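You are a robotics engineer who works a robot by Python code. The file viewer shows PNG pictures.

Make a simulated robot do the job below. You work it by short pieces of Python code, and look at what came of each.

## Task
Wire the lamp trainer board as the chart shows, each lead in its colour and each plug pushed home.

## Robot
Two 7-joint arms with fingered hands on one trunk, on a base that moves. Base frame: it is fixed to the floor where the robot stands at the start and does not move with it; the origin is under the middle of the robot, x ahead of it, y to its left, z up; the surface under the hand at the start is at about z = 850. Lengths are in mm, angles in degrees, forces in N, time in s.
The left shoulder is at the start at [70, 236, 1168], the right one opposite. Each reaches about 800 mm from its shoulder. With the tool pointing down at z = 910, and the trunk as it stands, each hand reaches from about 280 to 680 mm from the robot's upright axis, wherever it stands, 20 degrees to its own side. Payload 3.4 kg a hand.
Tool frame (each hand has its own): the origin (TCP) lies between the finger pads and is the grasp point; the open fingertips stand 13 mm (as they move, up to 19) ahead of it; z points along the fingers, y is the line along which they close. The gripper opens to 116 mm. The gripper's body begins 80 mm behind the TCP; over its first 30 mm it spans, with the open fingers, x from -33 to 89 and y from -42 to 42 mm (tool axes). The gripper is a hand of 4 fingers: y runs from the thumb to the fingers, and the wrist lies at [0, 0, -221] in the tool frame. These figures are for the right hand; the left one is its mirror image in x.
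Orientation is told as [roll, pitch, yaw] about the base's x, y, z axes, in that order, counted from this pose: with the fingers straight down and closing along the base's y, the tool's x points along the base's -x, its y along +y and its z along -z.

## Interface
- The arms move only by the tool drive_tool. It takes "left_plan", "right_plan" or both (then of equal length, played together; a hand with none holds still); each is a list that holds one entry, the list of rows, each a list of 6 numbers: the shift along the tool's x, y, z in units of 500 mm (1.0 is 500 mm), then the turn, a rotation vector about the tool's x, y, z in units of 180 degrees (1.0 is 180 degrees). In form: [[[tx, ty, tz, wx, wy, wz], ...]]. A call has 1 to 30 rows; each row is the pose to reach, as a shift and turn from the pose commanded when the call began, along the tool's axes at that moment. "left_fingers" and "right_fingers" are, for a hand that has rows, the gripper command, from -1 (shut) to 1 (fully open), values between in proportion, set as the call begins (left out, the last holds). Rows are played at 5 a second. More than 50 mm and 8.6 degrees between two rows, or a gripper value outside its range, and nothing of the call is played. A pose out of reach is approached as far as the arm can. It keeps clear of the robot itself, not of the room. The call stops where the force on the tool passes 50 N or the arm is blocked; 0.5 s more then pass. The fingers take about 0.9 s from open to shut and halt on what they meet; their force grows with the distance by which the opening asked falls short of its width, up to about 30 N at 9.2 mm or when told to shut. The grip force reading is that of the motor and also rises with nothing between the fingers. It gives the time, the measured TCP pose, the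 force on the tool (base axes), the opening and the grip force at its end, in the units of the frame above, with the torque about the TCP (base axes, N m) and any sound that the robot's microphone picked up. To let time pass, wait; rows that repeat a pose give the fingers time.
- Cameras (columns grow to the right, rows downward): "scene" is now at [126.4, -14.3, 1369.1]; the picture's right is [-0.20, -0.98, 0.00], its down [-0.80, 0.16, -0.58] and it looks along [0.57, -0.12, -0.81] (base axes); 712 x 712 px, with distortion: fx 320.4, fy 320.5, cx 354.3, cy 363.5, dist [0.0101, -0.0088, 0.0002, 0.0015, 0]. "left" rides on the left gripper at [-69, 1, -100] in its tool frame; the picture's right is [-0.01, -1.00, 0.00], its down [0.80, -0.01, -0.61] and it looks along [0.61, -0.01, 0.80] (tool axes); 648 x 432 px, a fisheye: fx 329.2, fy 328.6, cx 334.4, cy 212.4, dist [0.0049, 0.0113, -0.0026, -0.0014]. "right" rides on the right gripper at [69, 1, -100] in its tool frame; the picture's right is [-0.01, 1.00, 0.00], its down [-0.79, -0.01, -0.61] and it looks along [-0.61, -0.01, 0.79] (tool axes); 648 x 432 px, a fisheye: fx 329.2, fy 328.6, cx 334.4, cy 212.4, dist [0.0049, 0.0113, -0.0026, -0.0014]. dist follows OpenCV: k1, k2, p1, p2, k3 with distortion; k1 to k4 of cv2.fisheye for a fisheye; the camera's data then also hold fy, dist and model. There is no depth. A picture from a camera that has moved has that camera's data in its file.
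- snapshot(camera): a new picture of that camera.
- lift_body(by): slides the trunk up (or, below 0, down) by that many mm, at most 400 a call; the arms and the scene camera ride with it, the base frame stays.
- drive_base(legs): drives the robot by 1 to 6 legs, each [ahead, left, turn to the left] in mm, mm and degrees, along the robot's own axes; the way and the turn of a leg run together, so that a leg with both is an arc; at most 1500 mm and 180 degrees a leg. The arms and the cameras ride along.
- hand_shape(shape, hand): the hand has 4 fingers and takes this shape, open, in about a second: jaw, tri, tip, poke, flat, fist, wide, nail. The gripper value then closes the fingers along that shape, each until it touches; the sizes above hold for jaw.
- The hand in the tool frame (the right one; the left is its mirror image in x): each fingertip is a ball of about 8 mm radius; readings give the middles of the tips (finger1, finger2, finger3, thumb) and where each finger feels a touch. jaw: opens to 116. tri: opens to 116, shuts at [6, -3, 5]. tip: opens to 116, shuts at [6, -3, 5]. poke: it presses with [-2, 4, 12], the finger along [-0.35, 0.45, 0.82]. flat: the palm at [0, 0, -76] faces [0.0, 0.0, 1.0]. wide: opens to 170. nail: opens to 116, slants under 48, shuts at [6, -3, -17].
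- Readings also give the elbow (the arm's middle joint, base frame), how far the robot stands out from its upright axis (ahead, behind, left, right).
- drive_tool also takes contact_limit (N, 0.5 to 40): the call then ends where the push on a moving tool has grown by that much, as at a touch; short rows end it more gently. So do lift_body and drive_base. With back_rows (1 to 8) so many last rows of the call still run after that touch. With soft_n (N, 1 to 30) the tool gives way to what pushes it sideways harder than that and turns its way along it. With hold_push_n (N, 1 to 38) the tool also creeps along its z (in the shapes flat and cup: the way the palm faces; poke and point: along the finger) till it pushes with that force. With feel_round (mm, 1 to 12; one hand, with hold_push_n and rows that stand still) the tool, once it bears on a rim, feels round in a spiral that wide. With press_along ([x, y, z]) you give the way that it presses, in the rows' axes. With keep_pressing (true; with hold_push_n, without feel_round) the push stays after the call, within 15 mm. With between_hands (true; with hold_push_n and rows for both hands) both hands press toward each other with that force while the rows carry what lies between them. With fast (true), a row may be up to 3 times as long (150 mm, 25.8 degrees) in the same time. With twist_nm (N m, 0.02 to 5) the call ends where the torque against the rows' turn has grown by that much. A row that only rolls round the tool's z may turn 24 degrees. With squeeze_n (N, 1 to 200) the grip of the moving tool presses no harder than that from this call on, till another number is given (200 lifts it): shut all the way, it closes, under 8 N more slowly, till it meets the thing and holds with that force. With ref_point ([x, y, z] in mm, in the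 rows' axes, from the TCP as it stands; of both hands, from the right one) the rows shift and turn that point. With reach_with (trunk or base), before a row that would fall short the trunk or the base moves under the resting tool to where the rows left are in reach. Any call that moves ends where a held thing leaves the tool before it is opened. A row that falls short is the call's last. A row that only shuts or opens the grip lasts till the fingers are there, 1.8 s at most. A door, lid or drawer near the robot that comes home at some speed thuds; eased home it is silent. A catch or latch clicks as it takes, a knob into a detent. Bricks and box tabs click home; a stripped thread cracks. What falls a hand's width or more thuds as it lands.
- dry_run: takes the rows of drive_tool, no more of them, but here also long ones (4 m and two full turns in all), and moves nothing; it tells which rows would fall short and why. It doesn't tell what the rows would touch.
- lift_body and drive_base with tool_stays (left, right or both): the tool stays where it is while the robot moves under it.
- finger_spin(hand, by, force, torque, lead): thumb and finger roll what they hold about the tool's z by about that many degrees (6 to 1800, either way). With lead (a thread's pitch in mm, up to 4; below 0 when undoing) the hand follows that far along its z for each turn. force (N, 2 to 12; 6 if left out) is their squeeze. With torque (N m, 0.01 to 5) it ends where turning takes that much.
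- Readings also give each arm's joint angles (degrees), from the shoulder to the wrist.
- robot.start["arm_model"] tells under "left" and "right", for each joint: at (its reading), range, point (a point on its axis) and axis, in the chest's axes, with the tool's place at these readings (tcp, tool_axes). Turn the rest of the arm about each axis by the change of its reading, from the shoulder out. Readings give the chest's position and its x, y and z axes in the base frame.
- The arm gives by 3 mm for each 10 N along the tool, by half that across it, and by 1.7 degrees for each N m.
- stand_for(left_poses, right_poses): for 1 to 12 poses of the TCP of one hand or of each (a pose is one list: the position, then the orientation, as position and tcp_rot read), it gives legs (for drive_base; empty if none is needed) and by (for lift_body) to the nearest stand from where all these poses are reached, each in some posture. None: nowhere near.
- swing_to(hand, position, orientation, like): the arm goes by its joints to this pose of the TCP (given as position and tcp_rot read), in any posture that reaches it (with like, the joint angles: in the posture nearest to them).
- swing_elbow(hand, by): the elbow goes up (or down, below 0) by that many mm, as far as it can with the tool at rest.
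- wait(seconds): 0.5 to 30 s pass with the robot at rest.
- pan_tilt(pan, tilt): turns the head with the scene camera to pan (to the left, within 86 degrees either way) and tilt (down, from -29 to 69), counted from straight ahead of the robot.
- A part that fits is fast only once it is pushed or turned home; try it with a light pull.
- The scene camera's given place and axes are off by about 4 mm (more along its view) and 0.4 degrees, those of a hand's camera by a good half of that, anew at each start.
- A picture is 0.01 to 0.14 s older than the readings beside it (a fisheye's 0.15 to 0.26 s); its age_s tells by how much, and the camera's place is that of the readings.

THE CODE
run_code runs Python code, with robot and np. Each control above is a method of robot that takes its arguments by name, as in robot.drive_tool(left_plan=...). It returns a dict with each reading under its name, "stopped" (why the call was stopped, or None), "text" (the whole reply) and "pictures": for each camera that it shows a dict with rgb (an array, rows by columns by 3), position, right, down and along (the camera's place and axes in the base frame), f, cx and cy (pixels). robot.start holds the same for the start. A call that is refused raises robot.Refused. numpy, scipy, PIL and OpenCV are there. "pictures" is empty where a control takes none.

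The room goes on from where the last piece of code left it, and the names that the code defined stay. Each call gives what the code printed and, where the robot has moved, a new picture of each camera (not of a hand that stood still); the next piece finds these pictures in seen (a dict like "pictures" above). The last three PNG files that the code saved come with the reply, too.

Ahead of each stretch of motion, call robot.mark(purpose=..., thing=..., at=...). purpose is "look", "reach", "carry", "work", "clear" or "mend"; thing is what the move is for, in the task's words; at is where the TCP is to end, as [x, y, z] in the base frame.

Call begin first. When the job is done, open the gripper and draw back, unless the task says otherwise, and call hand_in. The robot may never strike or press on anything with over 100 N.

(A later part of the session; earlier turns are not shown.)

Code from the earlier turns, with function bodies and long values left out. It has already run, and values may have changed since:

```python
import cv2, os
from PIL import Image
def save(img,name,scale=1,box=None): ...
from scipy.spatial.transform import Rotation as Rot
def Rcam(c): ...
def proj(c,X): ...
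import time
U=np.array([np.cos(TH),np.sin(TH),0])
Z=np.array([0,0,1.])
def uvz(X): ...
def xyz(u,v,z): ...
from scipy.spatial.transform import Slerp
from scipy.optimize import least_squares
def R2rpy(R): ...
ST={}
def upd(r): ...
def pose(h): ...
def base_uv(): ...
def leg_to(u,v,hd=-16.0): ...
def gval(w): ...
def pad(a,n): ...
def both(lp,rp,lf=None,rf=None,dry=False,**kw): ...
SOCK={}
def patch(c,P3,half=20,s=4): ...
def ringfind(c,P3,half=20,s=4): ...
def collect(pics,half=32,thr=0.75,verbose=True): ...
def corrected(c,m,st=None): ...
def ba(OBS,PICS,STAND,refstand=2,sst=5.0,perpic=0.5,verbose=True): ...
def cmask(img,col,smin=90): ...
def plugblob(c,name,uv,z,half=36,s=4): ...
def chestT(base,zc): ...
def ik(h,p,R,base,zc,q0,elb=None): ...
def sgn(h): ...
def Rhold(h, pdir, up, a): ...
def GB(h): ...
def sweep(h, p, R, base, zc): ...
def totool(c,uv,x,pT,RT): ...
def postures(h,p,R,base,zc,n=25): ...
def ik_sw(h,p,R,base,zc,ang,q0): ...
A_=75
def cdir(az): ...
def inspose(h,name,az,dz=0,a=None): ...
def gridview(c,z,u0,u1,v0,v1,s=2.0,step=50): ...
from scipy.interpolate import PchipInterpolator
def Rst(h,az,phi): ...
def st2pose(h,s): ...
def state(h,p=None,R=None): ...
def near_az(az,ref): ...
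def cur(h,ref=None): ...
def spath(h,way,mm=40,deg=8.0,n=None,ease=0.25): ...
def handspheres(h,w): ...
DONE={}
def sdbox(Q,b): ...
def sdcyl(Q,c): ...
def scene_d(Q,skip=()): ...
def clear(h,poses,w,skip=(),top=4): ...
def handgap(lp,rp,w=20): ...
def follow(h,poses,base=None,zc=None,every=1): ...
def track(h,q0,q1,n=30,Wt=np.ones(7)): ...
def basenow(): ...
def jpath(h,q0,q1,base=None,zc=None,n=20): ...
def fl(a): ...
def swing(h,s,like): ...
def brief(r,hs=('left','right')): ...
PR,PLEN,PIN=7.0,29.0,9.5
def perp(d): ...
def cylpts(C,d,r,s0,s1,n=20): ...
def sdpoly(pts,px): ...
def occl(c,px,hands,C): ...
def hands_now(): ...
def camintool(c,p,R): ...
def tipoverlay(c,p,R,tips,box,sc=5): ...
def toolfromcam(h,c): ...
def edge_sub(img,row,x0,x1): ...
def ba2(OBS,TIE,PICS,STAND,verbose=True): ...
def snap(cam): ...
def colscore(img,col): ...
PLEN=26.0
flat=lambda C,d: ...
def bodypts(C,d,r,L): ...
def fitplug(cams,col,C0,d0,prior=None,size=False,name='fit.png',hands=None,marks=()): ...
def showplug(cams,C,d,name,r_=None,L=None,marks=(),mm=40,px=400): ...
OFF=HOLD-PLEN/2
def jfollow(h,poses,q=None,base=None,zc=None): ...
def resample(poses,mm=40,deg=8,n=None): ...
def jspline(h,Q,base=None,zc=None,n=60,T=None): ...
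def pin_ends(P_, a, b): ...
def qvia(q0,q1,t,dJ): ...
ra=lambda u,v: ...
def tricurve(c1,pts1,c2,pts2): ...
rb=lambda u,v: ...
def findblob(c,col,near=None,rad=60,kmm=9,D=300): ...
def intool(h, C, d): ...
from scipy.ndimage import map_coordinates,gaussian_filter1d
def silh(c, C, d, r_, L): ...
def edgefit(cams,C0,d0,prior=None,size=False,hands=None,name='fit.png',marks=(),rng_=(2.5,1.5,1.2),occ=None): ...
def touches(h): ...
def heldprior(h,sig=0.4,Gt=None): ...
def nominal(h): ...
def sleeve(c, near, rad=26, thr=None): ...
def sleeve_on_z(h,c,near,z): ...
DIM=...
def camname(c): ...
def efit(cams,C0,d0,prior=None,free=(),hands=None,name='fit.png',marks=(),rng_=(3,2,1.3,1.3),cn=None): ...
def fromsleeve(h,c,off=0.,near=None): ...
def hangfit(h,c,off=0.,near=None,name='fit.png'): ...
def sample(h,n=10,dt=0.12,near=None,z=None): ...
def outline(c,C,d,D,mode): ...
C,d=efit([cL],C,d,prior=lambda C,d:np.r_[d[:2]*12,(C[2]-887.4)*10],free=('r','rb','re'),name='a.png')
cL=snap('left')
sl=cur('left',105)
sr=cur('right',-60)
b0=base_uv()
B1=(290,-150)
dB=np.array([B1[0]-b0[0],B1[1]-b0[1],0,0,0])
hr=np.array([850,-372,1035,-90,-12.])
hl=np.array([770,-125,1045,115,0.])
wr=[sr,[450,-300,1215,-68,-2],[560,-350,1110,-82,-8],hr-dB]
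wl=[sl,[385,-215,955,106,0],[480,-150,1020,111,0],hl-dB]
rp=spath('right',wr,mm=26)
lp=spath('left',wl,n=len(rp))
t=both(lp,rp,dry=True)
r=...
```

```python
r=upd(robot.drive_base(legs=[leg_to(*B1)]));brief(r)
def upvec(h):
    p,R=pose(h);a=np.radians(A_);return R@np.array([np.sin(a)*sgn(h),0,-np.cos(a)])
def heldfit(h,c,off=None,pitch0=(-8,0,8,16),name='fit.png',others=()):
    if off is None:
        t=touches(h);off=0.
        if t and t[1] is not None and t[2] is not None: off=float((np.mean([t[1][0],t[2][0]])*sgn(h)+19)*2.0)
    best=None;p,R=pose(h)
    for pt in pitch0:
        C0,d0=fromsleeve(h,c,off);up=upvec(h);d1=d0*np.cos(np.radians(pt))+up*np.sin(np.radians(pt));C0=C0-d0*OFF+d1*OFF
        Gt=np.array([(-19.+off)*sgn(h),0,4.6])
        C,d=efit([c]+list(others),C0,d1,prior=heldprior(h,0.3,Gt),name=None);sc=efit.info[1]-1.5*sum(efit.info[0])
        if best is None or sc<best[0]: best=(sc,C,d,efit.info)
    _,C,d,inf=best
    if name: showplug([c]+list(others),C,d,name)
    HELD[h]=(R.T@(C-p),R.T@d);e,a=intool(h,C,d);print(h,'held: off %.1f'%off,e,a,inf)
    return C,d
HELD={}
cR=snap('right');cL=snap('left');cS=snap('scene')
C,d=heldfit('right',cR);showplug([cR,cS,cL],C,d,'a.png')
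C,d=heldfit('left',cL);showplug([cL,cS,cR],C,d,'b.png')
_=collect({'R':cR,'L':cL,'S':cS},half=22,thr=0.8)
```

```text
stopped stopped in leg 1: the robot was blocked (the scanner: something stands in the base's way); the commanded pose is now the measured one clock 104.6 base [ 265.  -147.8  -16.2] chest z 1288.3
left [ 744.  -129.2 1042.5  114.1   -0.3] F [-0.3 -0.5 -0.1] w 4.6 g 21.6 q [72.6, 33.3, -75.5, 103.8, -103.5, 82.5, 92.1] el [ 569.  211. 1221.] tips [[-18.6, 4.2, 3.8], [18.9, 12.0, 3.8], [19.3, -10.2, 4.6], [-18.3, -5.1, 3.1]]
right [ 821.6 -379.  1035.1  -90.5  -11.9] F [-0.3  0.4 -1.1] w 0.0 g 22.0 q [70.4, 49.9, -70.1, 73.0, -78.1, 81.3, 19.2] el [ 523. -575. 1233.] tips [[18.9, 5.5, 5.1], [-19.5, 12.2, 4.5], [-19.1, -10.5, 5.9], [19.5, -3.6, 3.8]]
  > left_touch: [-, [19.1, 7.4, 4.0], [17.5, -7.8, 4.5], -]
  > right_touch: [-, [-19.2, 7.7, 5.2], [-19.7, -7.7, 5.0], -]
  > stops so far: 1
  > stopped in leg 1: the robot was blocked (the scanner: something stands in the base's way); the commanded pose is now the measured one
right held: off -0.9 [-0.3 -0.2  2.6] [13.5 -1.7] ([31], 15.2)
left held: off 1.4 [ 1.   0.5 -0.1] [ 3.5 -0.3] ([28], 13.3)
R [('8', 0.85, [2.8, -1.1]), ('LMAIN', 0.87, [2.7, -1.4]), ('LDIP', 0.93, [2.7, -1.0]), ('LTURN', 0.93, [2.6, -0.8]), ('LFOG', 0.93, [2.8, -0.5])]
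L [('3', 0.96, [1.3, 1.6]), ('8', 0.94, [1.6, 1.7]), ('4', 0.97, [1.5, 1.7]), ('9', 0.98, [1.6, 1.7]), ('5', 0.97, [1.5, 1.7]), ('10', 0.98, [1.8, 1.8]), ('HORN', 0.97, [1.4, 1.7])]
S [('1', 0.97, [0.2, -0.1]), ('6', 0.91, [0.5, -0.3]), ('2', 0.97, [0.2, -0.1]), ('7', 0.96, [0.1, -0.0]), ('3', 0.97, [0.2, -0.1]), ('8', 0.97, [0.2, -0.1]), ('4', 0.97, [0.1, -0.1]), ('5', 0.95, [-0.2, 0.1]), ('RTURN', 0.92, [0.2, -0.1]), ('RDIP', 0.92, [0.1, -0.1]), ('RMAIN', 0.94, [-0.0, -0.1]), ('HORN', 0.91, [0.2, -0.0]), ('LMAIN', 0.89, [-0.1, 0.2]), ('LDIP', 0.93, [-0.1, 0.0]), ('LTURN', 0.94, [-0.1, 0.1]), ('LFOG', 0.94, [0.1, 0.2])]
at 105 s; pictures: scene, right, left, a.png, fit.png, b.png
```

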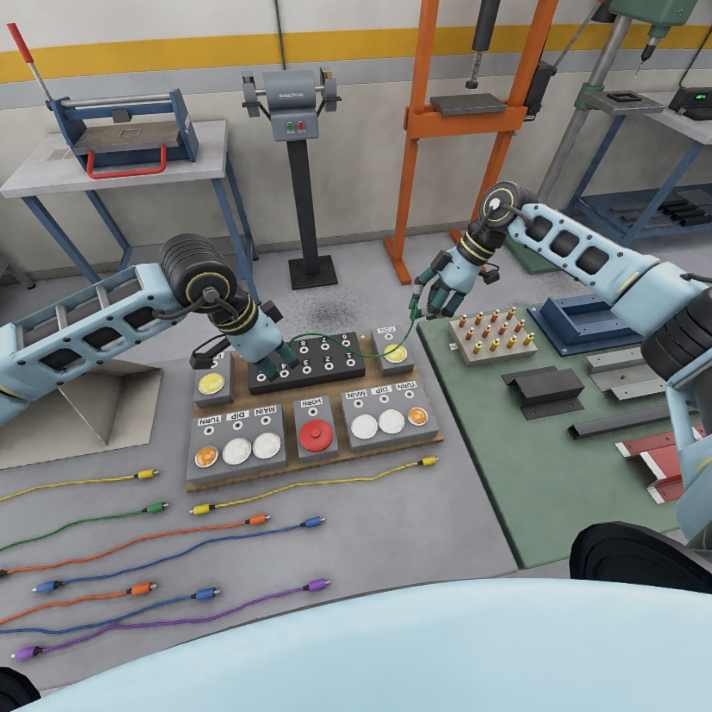

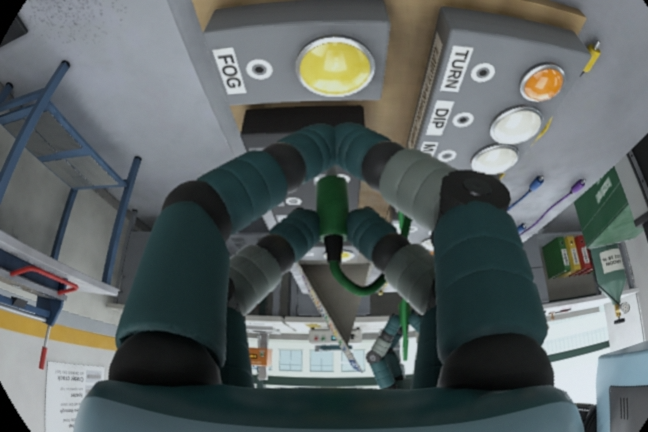

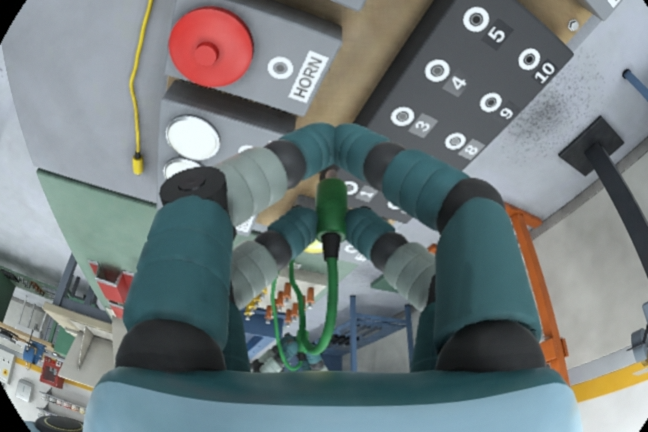

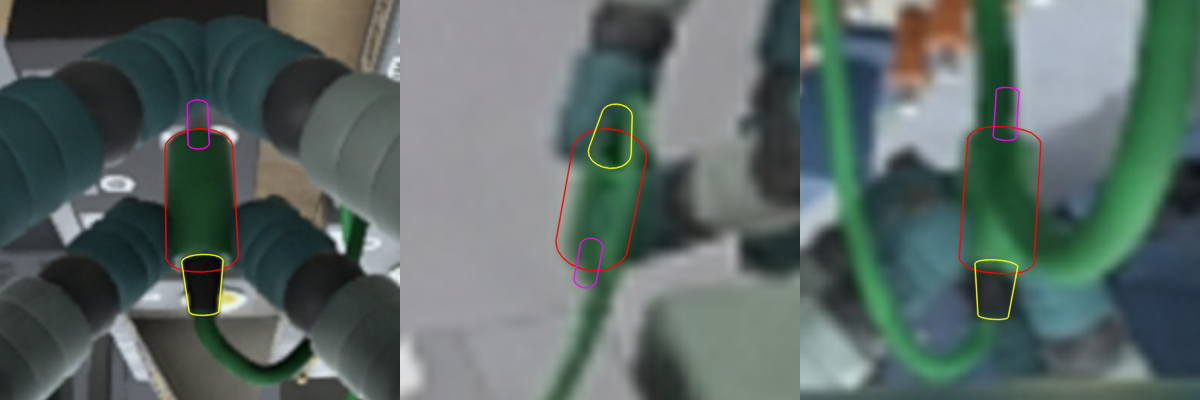

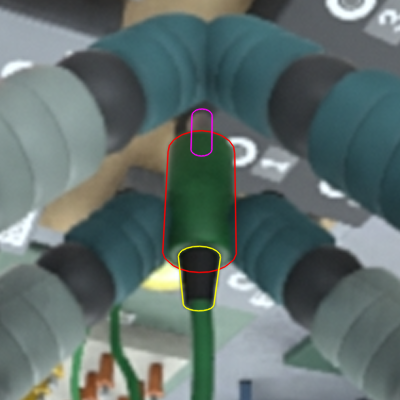

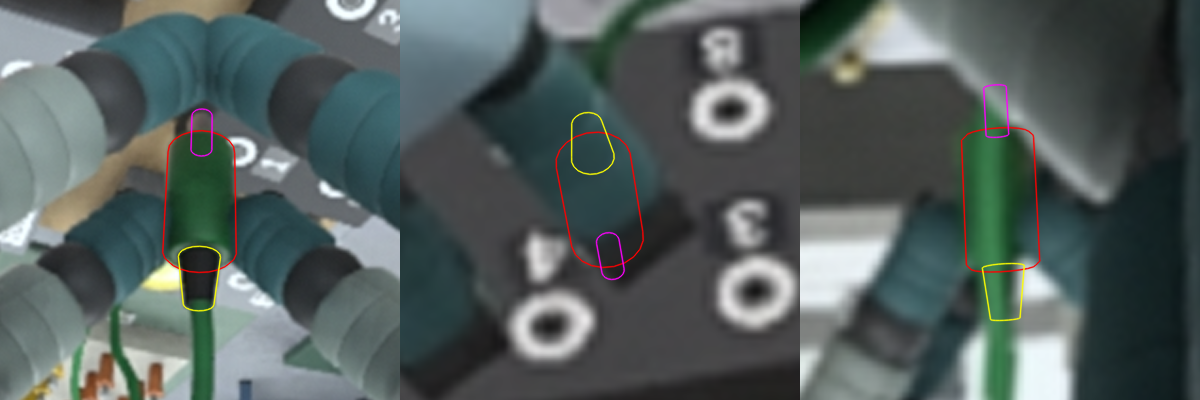

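```python
def rings(c,half=20,thr=0.8,hands=None):
    hands=hands_now() if hands is None else hands;O=[];H,W=c['rgb'].shape[:2]
    for n,P3 in SOCK.items():
        if n in DONE: continue
        X=xyz(*P3);uv=proj(c,X)[0]
        if not(10<uv[0]<W-10 and 10<uv[1]<H-10) or (X-c['position'])@c['along']<0: continue
        q,sc=ringfind(c,P3,half=half)
        if sc>thr: O.append((n,q,sc))
    return O
def register(cam,c,verbose=True,thr=0.82):
    O=rings(c,thr=thr)
    if not O:
        if verbose: print(cam,'no sockets seen')
        return c
    X=np.array([xyz(*SOCK[n]) for n,_,_ in O]);Q=np.array([q for _,q,_ in O]);D=np.linalg.norm(X-c['position'],axis=1)
    sig=(np.array([0.25+(1-s)*6 for _,_,s in O])*0.7+0.15*c['f']/D)[:,None]
    if cam!='scene': p,R=pose(cam);piv=p
    else: piv=c['position']
    def app(x):
        Qr=Rot.from_rotvec(np.radians(x[3:])).as_matrix();c2=dict(c);c2['position']=piv+x[:3]+Qr@(c['position']-piv);c2['right'],c2['down'],c2['along']=(Qr@Rcam(c)).T;return c2,Qr
    f=least_squares(lambda x:np.r_[((proj(app(x)[0],X)-Q)/sig).ravel(),x[:3]/np.array([2.5,2.5,1.5]),x[3:]/0.2],np.zeros(6),loss='soft_l1');c2,Qr=app(f.x)
    if cam!='scene': ST[cam+'_position']=fl(p+f.x[:3]);ST[cam+'_tcp_rot']=fl(R2rpy(Qr@R))
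    if verbose: print(cam,'reg',[n for n,_,_ in O],uvz(f.x[:3]),np.round(f.x[3:],2).tolist(),'res',np.round(np.abs(proj(c2,X)-Q).max(),1))
    return c2
def look(cam,**k): return register(cam,snap(cam),**k)
def plugpose(h,tip,az,lean=0.):
    # tool pose that puts the held plug's pin tip at `tip` (world) with the plug upright
    Ct,dt=HELD[h];R=Rst(h,az,0);d=R@dt;ax=np.cross(d,-Z);s=np.linalg.norm(ax)
    if s>1e-6: R=Rot.from_rotvec(ax/s*np.arcsin(s)).as_matrix()@R
    if lean: R=Rot.from_rotvec(np.cross(-Z,cdir(az))*np.radians(lean)).as_matrix()@R
    return tip-R@(Ct+dt*(PLEN/2+PIN)),R
def pintip(h):
    p,R=pose(h);Ct,dt=HELD[h];return p+R@(Ct+dt*(PLEN/2+PIN)),R@dt
def blend(a,b,via=None,mm=30,deg=7,n=None):
    pts=[a]+(via or [])+[b];t=np.r_[0,np.cumsum([np.linalg.norm(q[0]-p[0])+1e-3 for p,q in zip(pts,pts[1:])])]
    f=PchipInterpolator(t,np.array([p[0] for p in pts]));sl=Slerp(t,Rot.from_matrix(np.array([p[1] for p in pts])))
    return resample([(f(x),sl(x).as_matrix()) for x in np.linspace(0,t[-1],80)],mm,deg,n)
cR=look('right');cL=look('left')
S_=xyz(*SOCK['LFOG']);azr=-105
hov=plugpose('right',S_+Z*12,azr);hi=plugpose('right',S_+Z*45,azr)
rp=blend(pose('right'),hov,[hi],mm=20);lp=spath('left',[cur('left',115),[775,-135,1005,115,0]],n=len(rp))
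print(len(rp),state('right',*hov),clear('right',rp,12),clear('right',[plugpose('right',S_-Z*PIN,azr)],8),handgap(lp,rp),follow('right',rp))
t=both(lp,rp,dry=True);print(t.split('\n')[0])
if t.startswith('every row'):
    robot.mark(purpose='carry',thing='green lead to LEFT FOG',at=fl(hov[0]))
    r=both(lp,rp);brief(r)
```

```text
right reg ['8', 'LMAIN', 'LDIP', 'LTURN', 'LFOG'] [-2.5  0.6 -0.1] [0.06, 0.05, -0.01] res 0.2
left reg ['3', '8', '4', '9', '5', '10', 'HORN'] [-1.3 -1.6 -0.2] [-0.04, 0.05, -0.01] res 0.2
7 [ 871.9 -354.   944.5  255.2  -13.5] [(16.2, 'fL', 'Atip', 6), (17.1, 'fogL', 'Atip', 6), (52.0, 'plate', 'Atip', 6), (68.5, 'table', 'Atip', 6)] [(-3.8, 'fogL', 'Atip', 0), (9.0, 'fL', 'Afin', 0), (30.5, 'plate', 'Atip', 0), (47.0, 'table', 'Atip', 0)] (213, 'Btip', 'Bfin', 6) end q [ 64.  37. -72.  53. -80.  69.  23.] elbow [ 551. -526. 1195.] maxerr 0.0 min margin 35 low elbow 1195
every row is in reach
stopped None clock 106.5 base [ 265.1 -147.8  -16.2] chest z 1288.4
left [ 777.4 -134.1 1003.9  115.     0.2] F [-0.2 -0.4 -0.4] w 4.6 g 22.1 q [70.4, 28.6, -77.8, 93.5, -106.6, 78.4, 87.7] el [ 578.  193. 1210.] tips [[-18.6, 4.2, 3.8], [18.9, 12.0, 3.8], [19.3, -10.2, 4.6], [-18.3, -5.1, 3.1]]
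right [ 872.4 -356.2  944.9 -104.7  -13.3] F [-0.6 -0.7 -0.1] w 0.0 g 22.0 q [64.5, 37.8, -71.7, 55.8, -81.0, 68.3, 23.8] el [ 547. -528. 1196.] tips [[18.9, 5.5, 5.1], [-19.5, 12.2, 4.5], [-19.1, -10.5, 5.9], [19.5, -3.6, 3.8]]
  > left_touch: [-, [19.2, 7.0, 4.2], [18.3, -7.3, 4.0], -]
  > right_touch: [-, [-19.0, 6.5, 4.9], [-19.1, -6.8, 5.2], -]
  > stops so far: 1
at 107 s; pictures: scene, right, left
```

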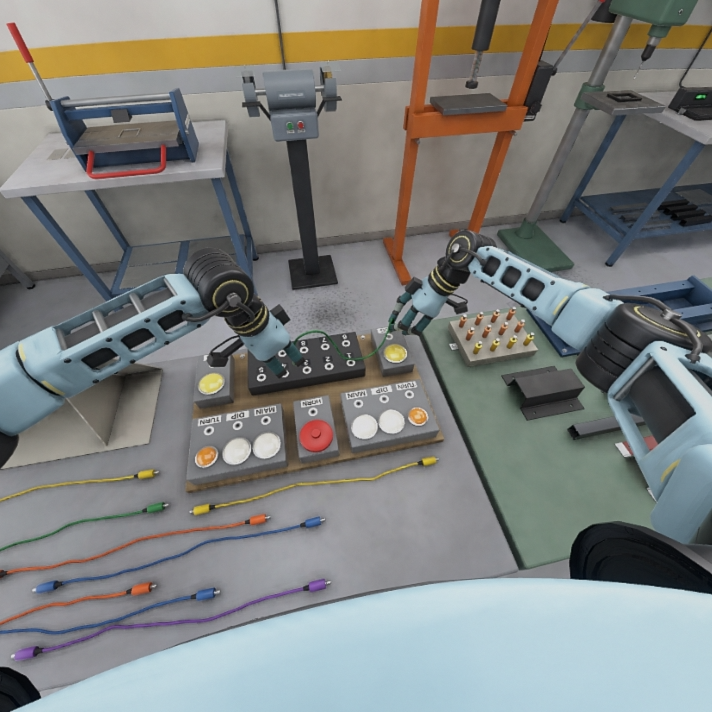

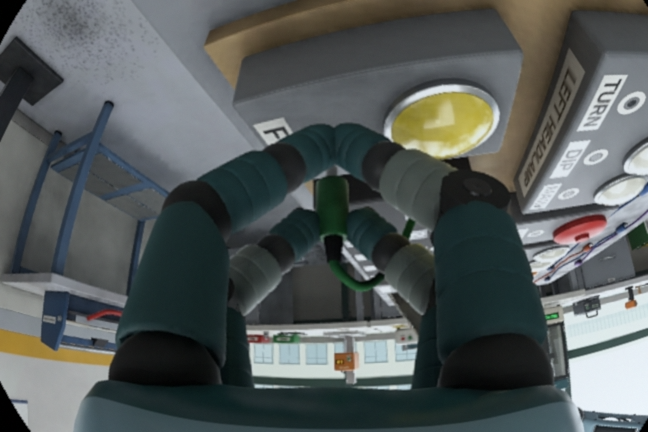

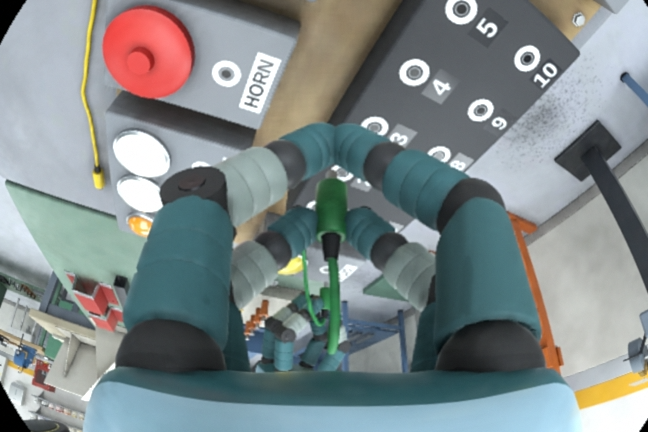

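```python
def insview(h,name,cams,fn='fit.png',mm=34):
    p,R=pose(h);Ct,dt=HELD[h];tip,d=pintip(h);S_=xyz(*SOCK[name]);e=uvz(tip-S_)
    print('tip - socket',e,'lean',np.round(np.degrees(np.arcsin(uvz(d)[:2])),1))
    showplug(cams,p+R@Ct,d,fn,marks=[S_],mm=mm);return e
cR=look('right');cL=look('left');cS=look('scene');heldfit('right',cR,name=None)
e=insview('right','LFOG',[cR,cS,cL])
```

```text
right reg ['LMAIN', 'LDIP'] [-1.1  1.4  1.8] [0.05, 0.05, -0.0] res 0.2
left reg ['4', '9', '10', 'HORN'] [-0.9 -0.1  0.3] [-0.0, -0.01, -0.07] res 0.2
scene reg ['1', '6', '2', '7', '3', '8', '9', '5', 'RTURN', 'RDIP', 'RMAIN', 'HORN', 'LMAIN', 'LDIP', 'LTURN'] [-0.1  0.1  0.2] [-0.01, 0.01, 0.02] res 0.3
right held: off -0.1 [-2.7 -0.3 -1.9] [52.1 -6.4] ([13], 7.1)
tip - socket [ -3.3 -18.   26.5] lean [ -6.6 -38. ]
at 107 s; pictures: fit.png
```

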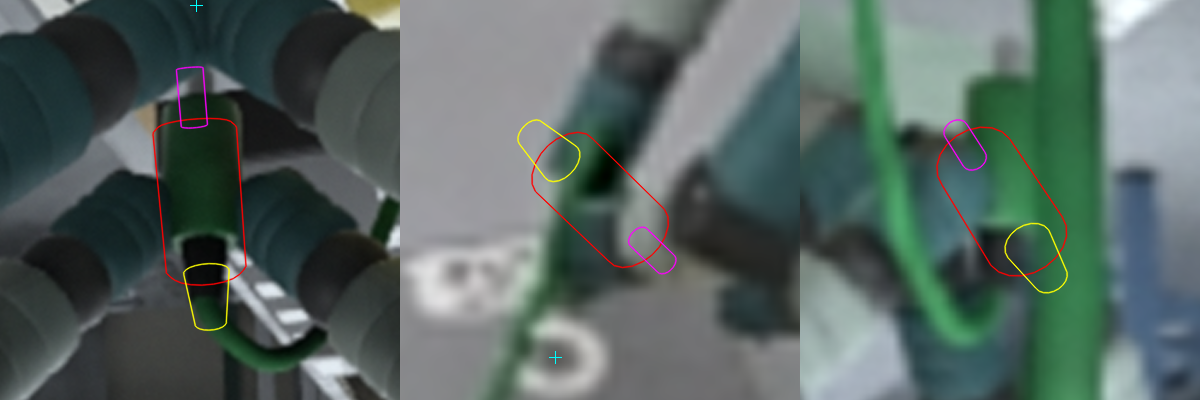

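```python
def setheld(h,e,ang):
    a=np.radians(A_);pd=np.array([np.cos(a)*sgn(h),0,np.sin(a)]);up=np.array([np.sin(a)*sgn(h),0,-np.cos(a)]);y=np.array([0,1.,0])
    d=pd+up*np.tan(np.radians(ang[0]))+y*np.tan(np.radians(ang[1]));d/=np.linalg.norm(d)
    HELD[h]=(GB(h)+up*e[0]+y*e[1]+pd*e[2]+d*OFF,d)
setheld('right',[-0.3,-0.2,2.6],[13.3,-1.8])
e=insview('right','LFOG',[cR,cS,cL]);print(uvz(ST['right_read'])-uvz(pose('right')[0]))
```

```text
tip - socket [-0.4 -1.1 15.1] lean [0.1 0. ]
[ 1.  -1.1 -2.6]
at 107 s; pictures: fit.png
```

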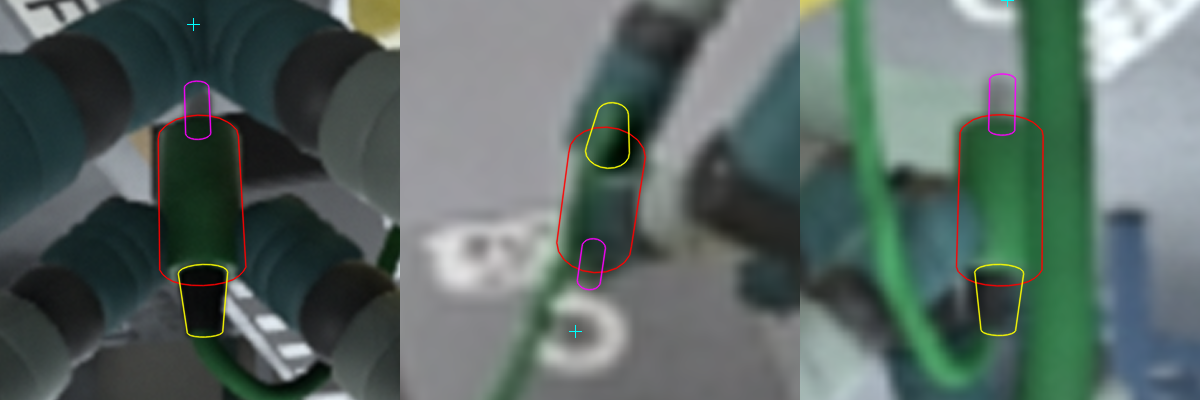

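```python
def tiprows(h,name,zs,lat=(0,0)):
    p,R=pose(h);tip,d=pintip(h);S_=xyz(*SOCK[name])+xyz(lat[0],lat[1],0);return [(p+(S_+Z*z-tip),R) for z in zs]
robot.mark(purpose='work',thing='green plug into LEFT FOG',at=fl(tiprows('right','LFOG',[-PIN])[0][0]))
p_before=np.array(ST['right_read']);tip0=pintip('right')[0]
r=both(None,tiprows('right','LFOG',[11,7,4,2.5,1.5,0.5,-0.5,-1.5,-2.5,-3.5,-4.5,-5.3]),contact_limit=4);brief(r,['right'])
print('moved',uvz(pose('right')[0]-p_before),ST['right_ft_torque'])
cR=look('right');cL=look('left');cS=look('scene');e=insview('right','LFOG',[cR,cS,cL])
```

```text
stopped stopped in row 11 (right hand): the force on the tool changed by as much as was asked; the commanded pose now lies on the row's line, as far along as the tool got clock 109.2 base [ 265.  -147.8  -16.2] chest z 1288.3
right [ 874.2 -354.   927.6 -104.6  -13.2] F [-1.   0.6  1. ] w 0.0 g 21.7 q [63.3, 35.7, -71.8, 52.2, -80.9, 67.2, 21.5] el [ 550. -522. 1191.] tips [[18.9, 5.5, 5.1], [-19.5, 12.2, 4.5], [-19.1, -10.5, 5.9], [19.5, -3.6, 3.8]]
  > left_touch: [-, [19.4, 6.4, 4.0], [17.8, -7.0, 3.8], -]
  > right_touch: [-, [-19.5, 6.5, 5.9], [-18.7, -6.4, 5.5], -]
  > stops so far: 1
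  > stopped in row 11 (right hand): the force on the tool changed by as much as was asked; the commanded pose now lies on the row's line, as far along as the tool got
moved [  1.8   2.2 -17.3] [0.06, 0.01, 0.02]
right reg ['LDIP'] [-1.  -0.7 -0. ] [-0.0, 0.0, 0.02] res 0.1
left reg ['4', '9', '10', 'HORN'] [-0.9 -0.   0.1] [-0.01, 0.01, -0.02] res 0.1
scene reg ['6', '2', '7', '3', '8', '9', '5', 'RTURN', 'RDIP', 'RMAIN', 'HORN', 'LMAIN', 'LDIP', 'LTURN'] [-0.1  0.1  0.1] [0.0, 0.01, 0.01] res 0.2
tip - socket [ 2.  -0.7 -3.5] lean [0.3 0. ]
at 109 s; pictures: scene, right, fit.png
```

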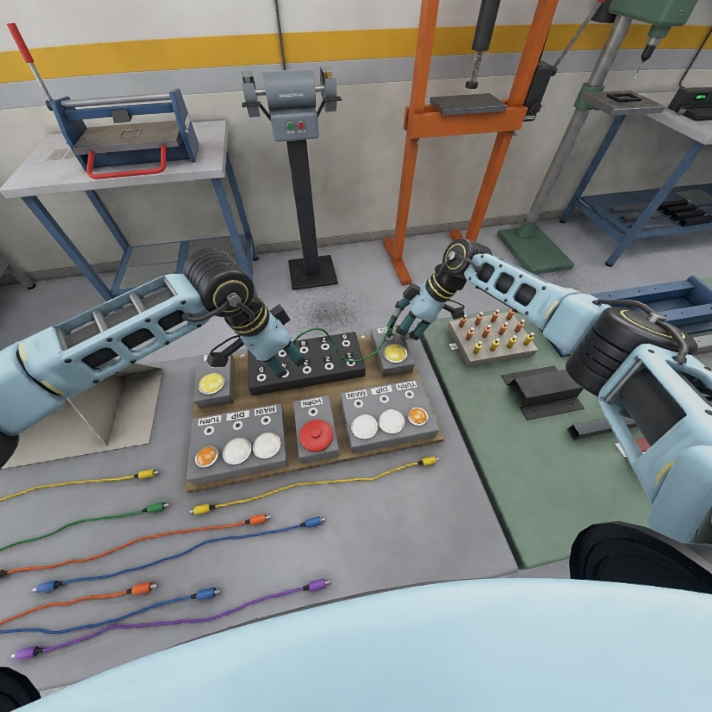

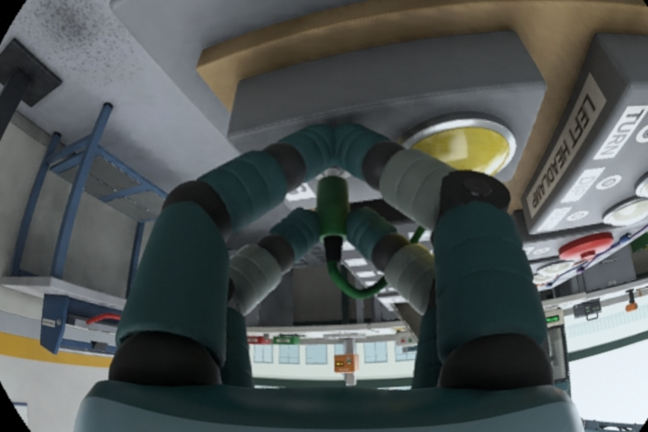

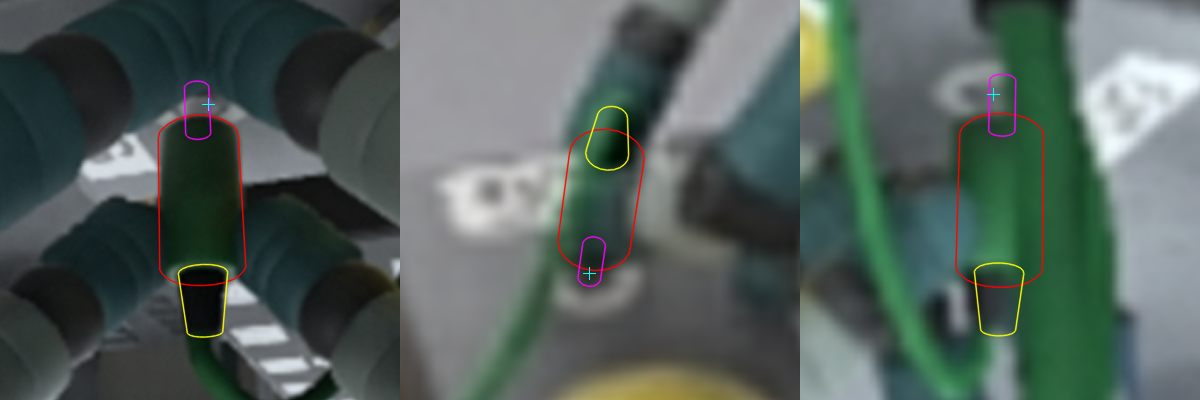

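```python
def zoom(c,X,half=(40,32),s=10,gain=1.0):
    q=proj(c,X)[0];M=np.array([[s,0,s*half[0]-s*q[0]],[0,s,s*half[1]-s*q[1]]],float);im=cv2.warpAffine(c['rgb'],M,(2*s*half[0],2*s*half[1]),flags=cv2.INTER_CUBIC)
    return (255*(im/255.)**(1/gain)).astype(np.uint8)
Image.fromarray(np.hstack([zoom(cR,S_,gain=1.5,s=8),zoom(cL,S_,(20,16),16,1.2)])).save('a.png')
```

```text
at 109 s; pictures: a.png
```

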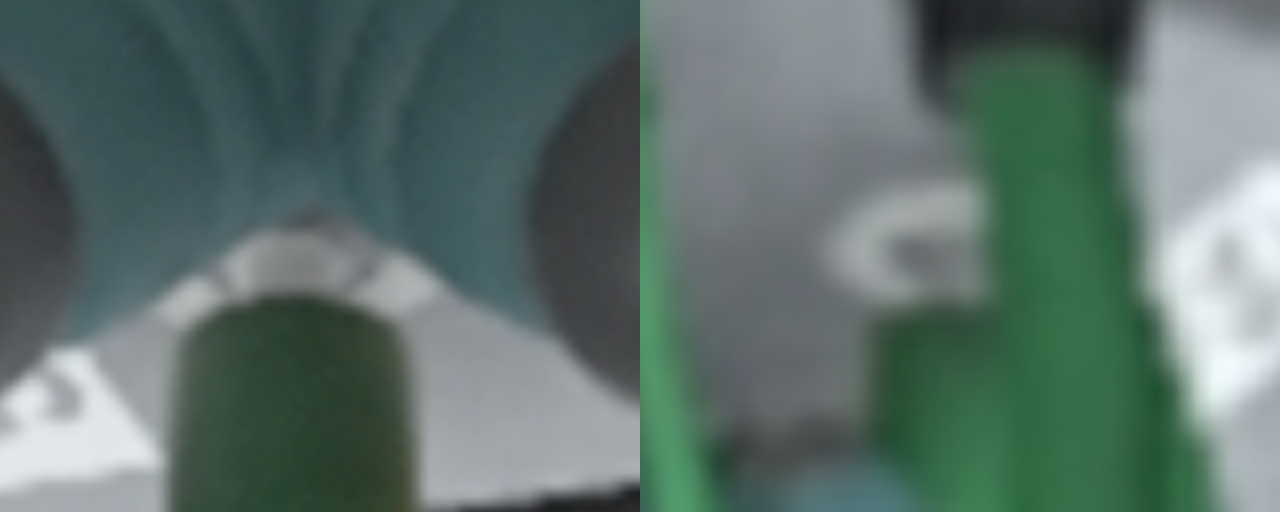

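```python
def about_G(h,p,R,dphi,shift):
    G=p+R@GB(h);up=R@np.array([np.sin(np.radians(A_))*sgn(h),0,-np.cos(np.radians(A_))]);y=R[:,1];pd=R@np.array([np.cos(np.radians(A_))*sgn(h),0,np.sin(np.radians(A_))])
    ax=np.cross(pd,up);R2=Rot.from_rotvec(ax*np.radians(dphi)).as_matrix()@R;return G+shift-R2@GB(h),R2
p,R=pose('right');p_before=np.array(ST['right_read']);s_b=state('right',p_before,R)
rp=[about_G('right',p,R,min(3*(i+1),9),-Z*z-U*0.5) for i,z in enumerate([1,2,3,4,5,6,7,8,9,10,11,12])]
print(state('right',*rp[0]),state('right',*rp[-1]))
r=both(None,rp,contact_limit=15);brief(r,['right']);print(state('right')-s_b)
cR=look('right');cL=look('left');cS=look('scene')
Image.fromarray(np.hstack([zoom(cR,S_+Z*10,(40,50),gain=1.5,s=7),zoom(cL,S_+Z*10,(20,25),14,1.2)])).save('a.png')
```

```text
[ 873.2 -354.8  928.   255.3  -10.4] [ 873.2 -354.8  917.   255.3   -4.4]
stopped None clock 111.9 base [ 265.  -147.8  -16.2] chest z 1286.9
right [ 874.2 -353.2  922.8 -105.    -4.7] F [-1.5  1.7 11.6] w 0.0 g 22.2 q [67.0, 32.3, -76.5, 50.7, -87.1, 69.7, 27.5] el [ 564. -508. 1200.] tips [[18.3, 5.8, 3.5], [-19.5, 12.2, 4.5], [-19.1, -10.5, 5.9], [19.5, -3.6, 3.8]]
  > left_touch: [-, [18.4, 7.2, 4.0], [17.2, -7.1, 4.1], -]
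  > right_touch: [-, [-19.0, 7.5, 5.5], [-18.2, -7.4, 4.6], -]
  > stops so far: 1
[-0.   0.8 -4.9 -0.3  8.7]
right reg ['LMAIN', 'LDIP'] [-0.8  0.5  0.4] [0.01, 0.02, 0.01] res 0.2
left reg ['4', '9', '10', 'HORN'] [-1.9  0.3 -0.4] [-0.0, 0.06, 0.03] res 0.1
scene reg ['6', '2', '7', '3', '8', '5', 'RTURN', 'RDIP', 'RMAIN', 'HORN', 'LMAIN', 'LDIP', 'LTURN'] [-0.  -0.   0.1] [-0.0, 0.01, 0.01] res 0.1
at 112 s; pictures: scene, right, a.png
```

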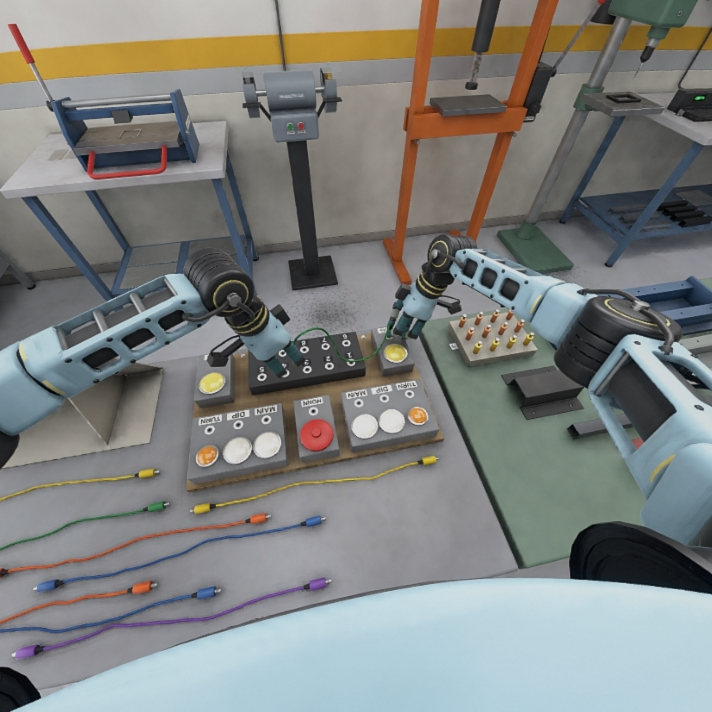

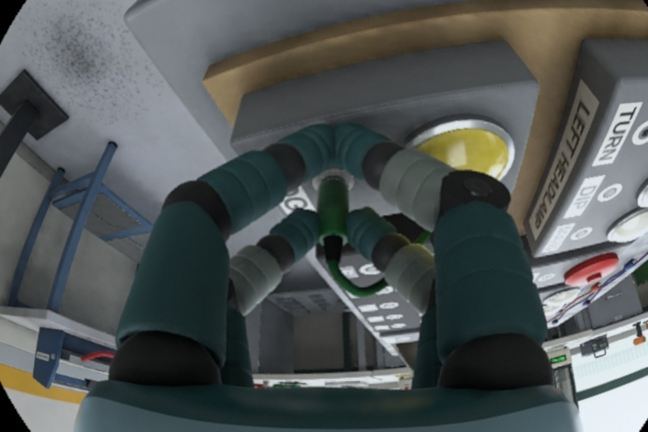

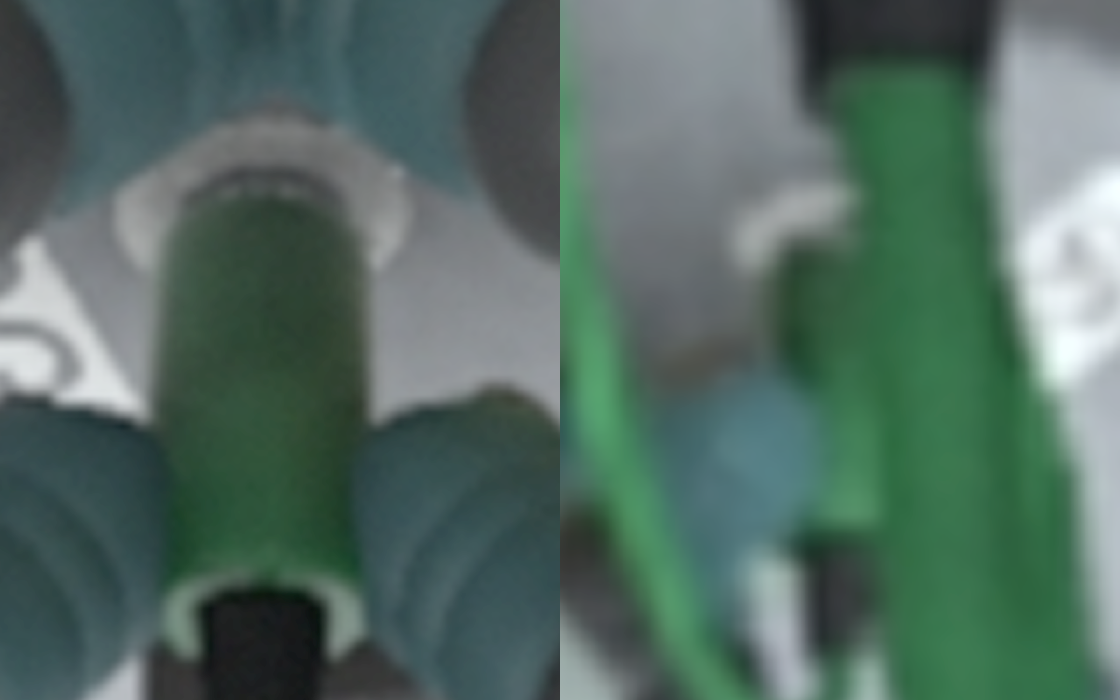

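```python
p,R=pose('right');s_b=state('right',np.array(ST['right_read']),R)
r=both(None,[(p-Z*z,R) for z in (0.8,1.6,2.4,3.2,4.0,4.8)],contact_limit=10);brief(r,['right']);print(state('right')-s_b)
cR=look('right');cL=look('left');cS=look('scene')
Image.fromarray(np.hstack([zoom(cR,S_+Z*10,(40,50),gain=1.5,s=7),zoom(cL,S_+Z*10,(20,25),14,1.2)])).save('a.png')
```

```text
stopped stopped in row 6 (right hand): the force on the tool changed by as much as was asked; the commanded pose now lies on the row's line, as far along as the tool got clock 113.9 base [ 265.  -147.8  -16.2] chest z 1288.2
right [ 874.6 -353.1  922.5 -105.    -4.6] F [-0.9  2.   5.1] w 0.0 g 21.8 q [67.0, 32.5, -76.6, 51.2, -87.2, 69.7, 27.8] el [ 564. -509. 1197.] tips [[19.1, 4.9, 3.9], [-19.5, 12.2, 4.5], [-19.1, -10.5, 5.9], [19.5, -3.6, 3.8]]
  > left_touch: [-, [18.1, 6.7, 5.0], [18.4, -6.8, 4.0], -]
  > right_touch: [-, [-19.1, 6.4, 4.6], [-19.0, -7.3, 5.2], -]
  > heard: snap
  > stops so far: 1
  > stopped in row 6 (right hand): the force on the tool changed by as much as was asked; the commanded pose now lies on the row's line, as far along as the tool got
[ 0.5  0.1 -0.2 -0.   0.1]
right reg ['LMAIN', 'LDIP'] [-1.4 -1.2 -0.9] [-0.04, -0.02, 0.05] res 0.4
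left reg ['4', '9', '10', 'HORN'] [ 0.  -0.2 -0.6] [-0.01, 0.01, -0.02] res 0.1
scene reg ['1', '6', '2', '7', '3', '8', '9', '5', 'RTURN', 'RDIP', 'RMAIN', 'HORN', 'LMAIN', 'LDIP', 'LTURN'] [-0.1  0.1  0.2] [-0.01, 0.01, 0.01] res 0.3
at 114 s; pictures: scene, a.png
```

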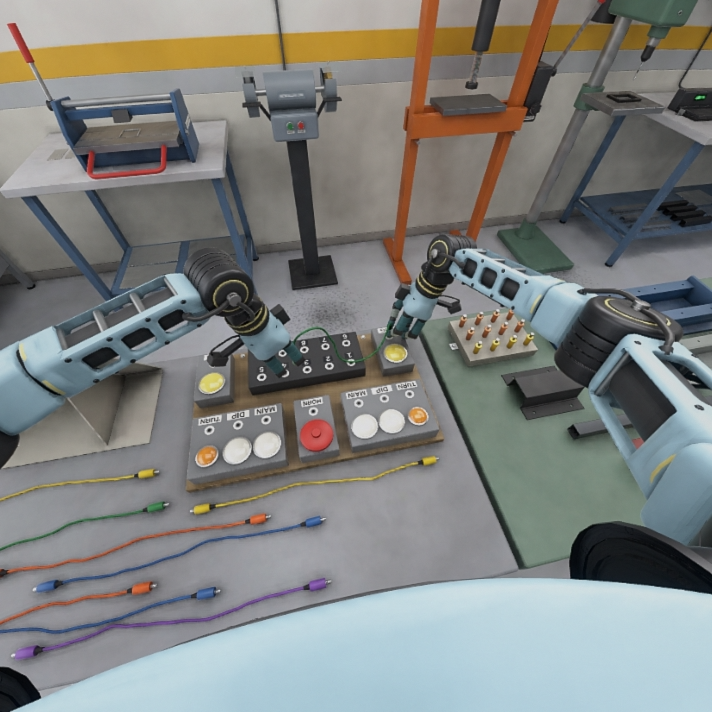

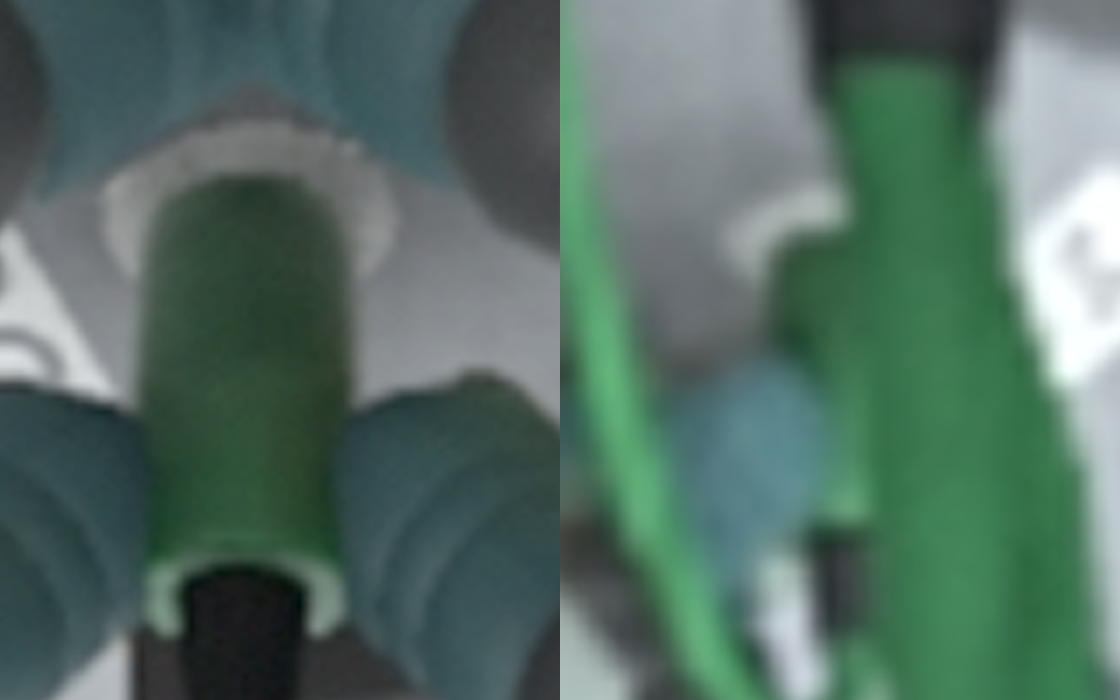

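```python
DONE['LFOG']='g'
C,d=heldfit('left',cL,name='a.png')
S2=xyz(*SOCK['2']);azl=80
hov=plugpose('left',S2+Z*12,azl);hi=plugpose('left',S2+Z*45-U*12,azl+8)
sr=cur('right',-105);bk=uvz(cdir(-105))
rp=[pose('right'),st2pose('right',sr+np.r_[bk*3+[0,0,5],0,0])]+spath('right',[sr+np.r_[bk*3+[0,0,5],0,0],sr+np.r_[bk*24+[0,0,26],0,0],[790,-410,1010,-90,5],[660,-400,1050,-50,15]],mm=30)
lp=[pose('left')]*3+blend(pose('left'),hov,[hi],n=len(rp)-3)
print(len(rp),state('left',*hov),clear('left',lp,12),clear('right',rp[1:],26),handgap(lp,rp),clear('left',[plugpose('left',S2-Z*PIN,azl)],8))
t=both(lp,rp,dry=True);print(t.split('\n')[0])
if t.startswith('every row') and abs(intool('left',C,d)[1][0]-3.5)<3:
    robot.mark(purpose='carry',thing='green lead to fuse 2',at=fl(hov[0]))
    r=both(lp,rp,rf=gval(25));brief(r)
    cL=look('left');cS=look('scene');e=insview('left','2',[cL,cS])
```

```text
left held: off 1.5 [1.3 0.3 0.5] [10.1 -1.5] ([28], 18.5)
13 [ 814.1 -199.   942.6   79.9  -10.1] [(17.2, 'fuse', 'Atip', 12), (52.2, 'plate', 'Atip', 12), (62.9, 'horn', 'Afin', 12), (67.4, 'hlL', 'Btip', 12)] [(3.9, 'plugLFOG', 'Btip', 0), (6.2, 'fogL', 'Atip', 0), (9.3, 'fL', 'Atip', 0), (41.2, 'plate', 'Atip', 0)] (200, 'Btip', 'Btip', 8) [(-4.3, 'fuse', 'Atip', 0), (30.7, 'plate', 'Atip', 0), (47.2, 'table', 'Atip', 0), (52.1, 'horn', 'Afin', 0)]
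every row is in reach
at 114 s; pictures: scene, a.png
```

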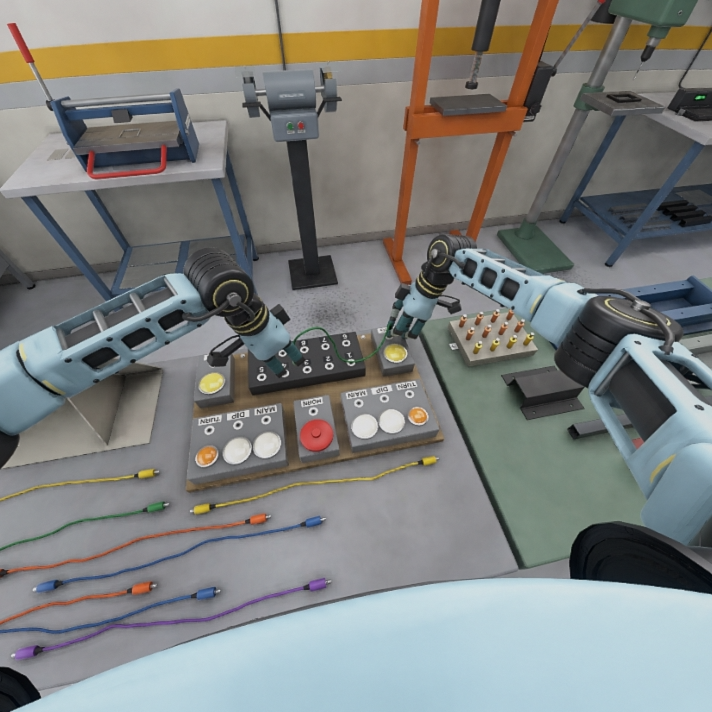

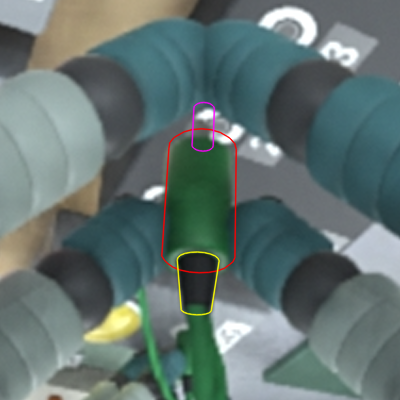

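```python
def efit(cams,C0,d0,prior=None,free=(),hands=None,name='fit.png',marks=(),rng_=(5,3,2,1.5),cn=None,col=None):
    col=col or COL;hands=hands_now() if hands is None else hands;C0=np.array(C0,float);d0=np.array(d0,float);d0/=np.linalg.norm(d0);a,b=perp(d0)
    cn=cn or [camname(c) for c in cams]
    def un(x):
        d=d0+a*x[3]/30+b*x[4]/30;return C0+x[:3],d/np.linalg.norm(d)
    def dims(x,n):
        D=dict(DIM[n])
        for i,k in enumerate(free): D[k]+=x[5+i]
        return D
    x=np.zeros(5+len(free));ts=np.arange(-8,8.01,0.1)
    for rg in rng_:
        C,d=un(x);data=[]
        for c,n in zip(cams,cn):
            fr=(c['position']-C)@d;mode=-1 if fr<-25 else (0 if fr<13 else 1)
            X,N=outline(c,C,d,dims(x,n),mode);q=proj(c,X);nn=proj(c,X+N*0.3)-q;nn/=np.linalg.norm(nn,axis=1)[:,None]
            H,W=c['rgb'].shape[:2];ok=~occl(c,q,hands,C-d*6)&(q[:,0]>3)&(q[:,0]<W-3)&(q[:,1]>3)&(q[:,1]<H-3);img=c['rgb'].astype(np.float32)
            pts=q[:,None]+nn[:,None]*ts[None,:,None]
            pr=np.stack([map_coordinates(img[...,k],[pts[...,1],pts[...,0]],order=1,mode='nearest') for k in range(3)],-1)
            cs=np.clip(colscore(pr,col),0,0.35)/0.35;dk=np.clip((90-pr.max(2))/45,0,1)*(1-cs)
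            nb=20+(7 if mode<=0 else 0);sc=np.vstack([cs[:nb],dk[nb:]])
            st=-gaussian_filter1d(sc,10,axis=1,order=1)*25;st=np.where(np.abs(ts)<=rg,st,0);j0=st.argmax(1);ok&=(st.max(1)>0.2)&(np.abs(ts[j0])<rg-0.05)
            gr=gaussian_filter1d(pr,5,axis=1,order=1)*10;lum=gr.mean(2,keepdims=True);gm=np.sqrt((0.8*lum[...,0])**2+((gr-lum)**2).sum(2))
            gm=np.where(np.abs(ts[None]-ts[j0][:,None])<=0.8,gm,0);j=gm.argmax(1);pk=gm.max(1)
            data.append((c,n,mode,q+nn*ts[j][:,None],nn,np.clip(pk/12,0.3,1)*ok/0.3))
        def res(x):
            C,d=un(x);out=[((proj(c,outline(c,C,d,dims(x,n),mode)[0])-tq)*nn).sum(1)*wgt for c,n,mode,tq,nn,wgt in data]
            out.append(0.03*x)
            if prior: out.append(prior(C,d))
            return np.concatenate(out)
        f=least_squares(res,x,loss='soft_l1',f_scale=1.0,max_nfev=30);x=f.x
    C,d=un(x);efit.info=([int((w[5]>0).sum()) for w in data],round(float(f.cost),1));efit.dims={k:round(float(v),2) for k,v in dims(x,cn[0]).items()}
    if name: showplug(cams,C,d,name,marks=marks)
    return C,d
def heldfit(h,c,off=None,name='fit.png',others=(),keep=True):
    if off is None:
        t=touches(h);off=0.
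        if t and t[1] is not None and t[2] is not None: off=float((np.mean([t[1][0],t[2][0]])*sgn(h)+19)*1.5)
    best=None;p,R=pose(h);Gt=np.array([(-19.+off)*sgn(h),0,4.6]);up=upvec(h);Cn,d0=nominal(h)
    for pt in (-5,3,11):
        for ax in (-3,0,3):
            d1=d0*np.cos(np.radians(pt))+up*np.sin(np.radians(pt));C0=p+R@Gt+d1*(OFF+ax)
            C,d=efit([c]+list(others),C0,d1,prior=heldprior(h,0.3,Gt),name=None);sc=efit.info[1]-2*sum(efit.info[0])
            if best is None or sc<best[0]: best=(sc,C,d,efit.info)
    _,C,d,inf=best
    if name: showplug([c]+list(others),C,d,name)
    if keep: HELD[h]=(R.T@(C-p),R.T@d)
    e,a=intool(h,C,d);print(h,'held: off %.1f'%off,e,a,inf)
    return C,d
COL='g'
t0=time.time();C,d=heldfit('left',cL,name='a.png');heldfit('right',cR,name='b.png',keep=False);print(time.time()-t0)
```

```text
left held: off 1.1 [0.7 0.5 0.1] [ 3.2 -0.1] ([29], 19.5)
right held: off -0.1 [-0.2 -0.2  1.5] [6.4 0.9] ([21], 11.3)
2.8582282066345215
at 114 s; pictures: a.png, b.png
```

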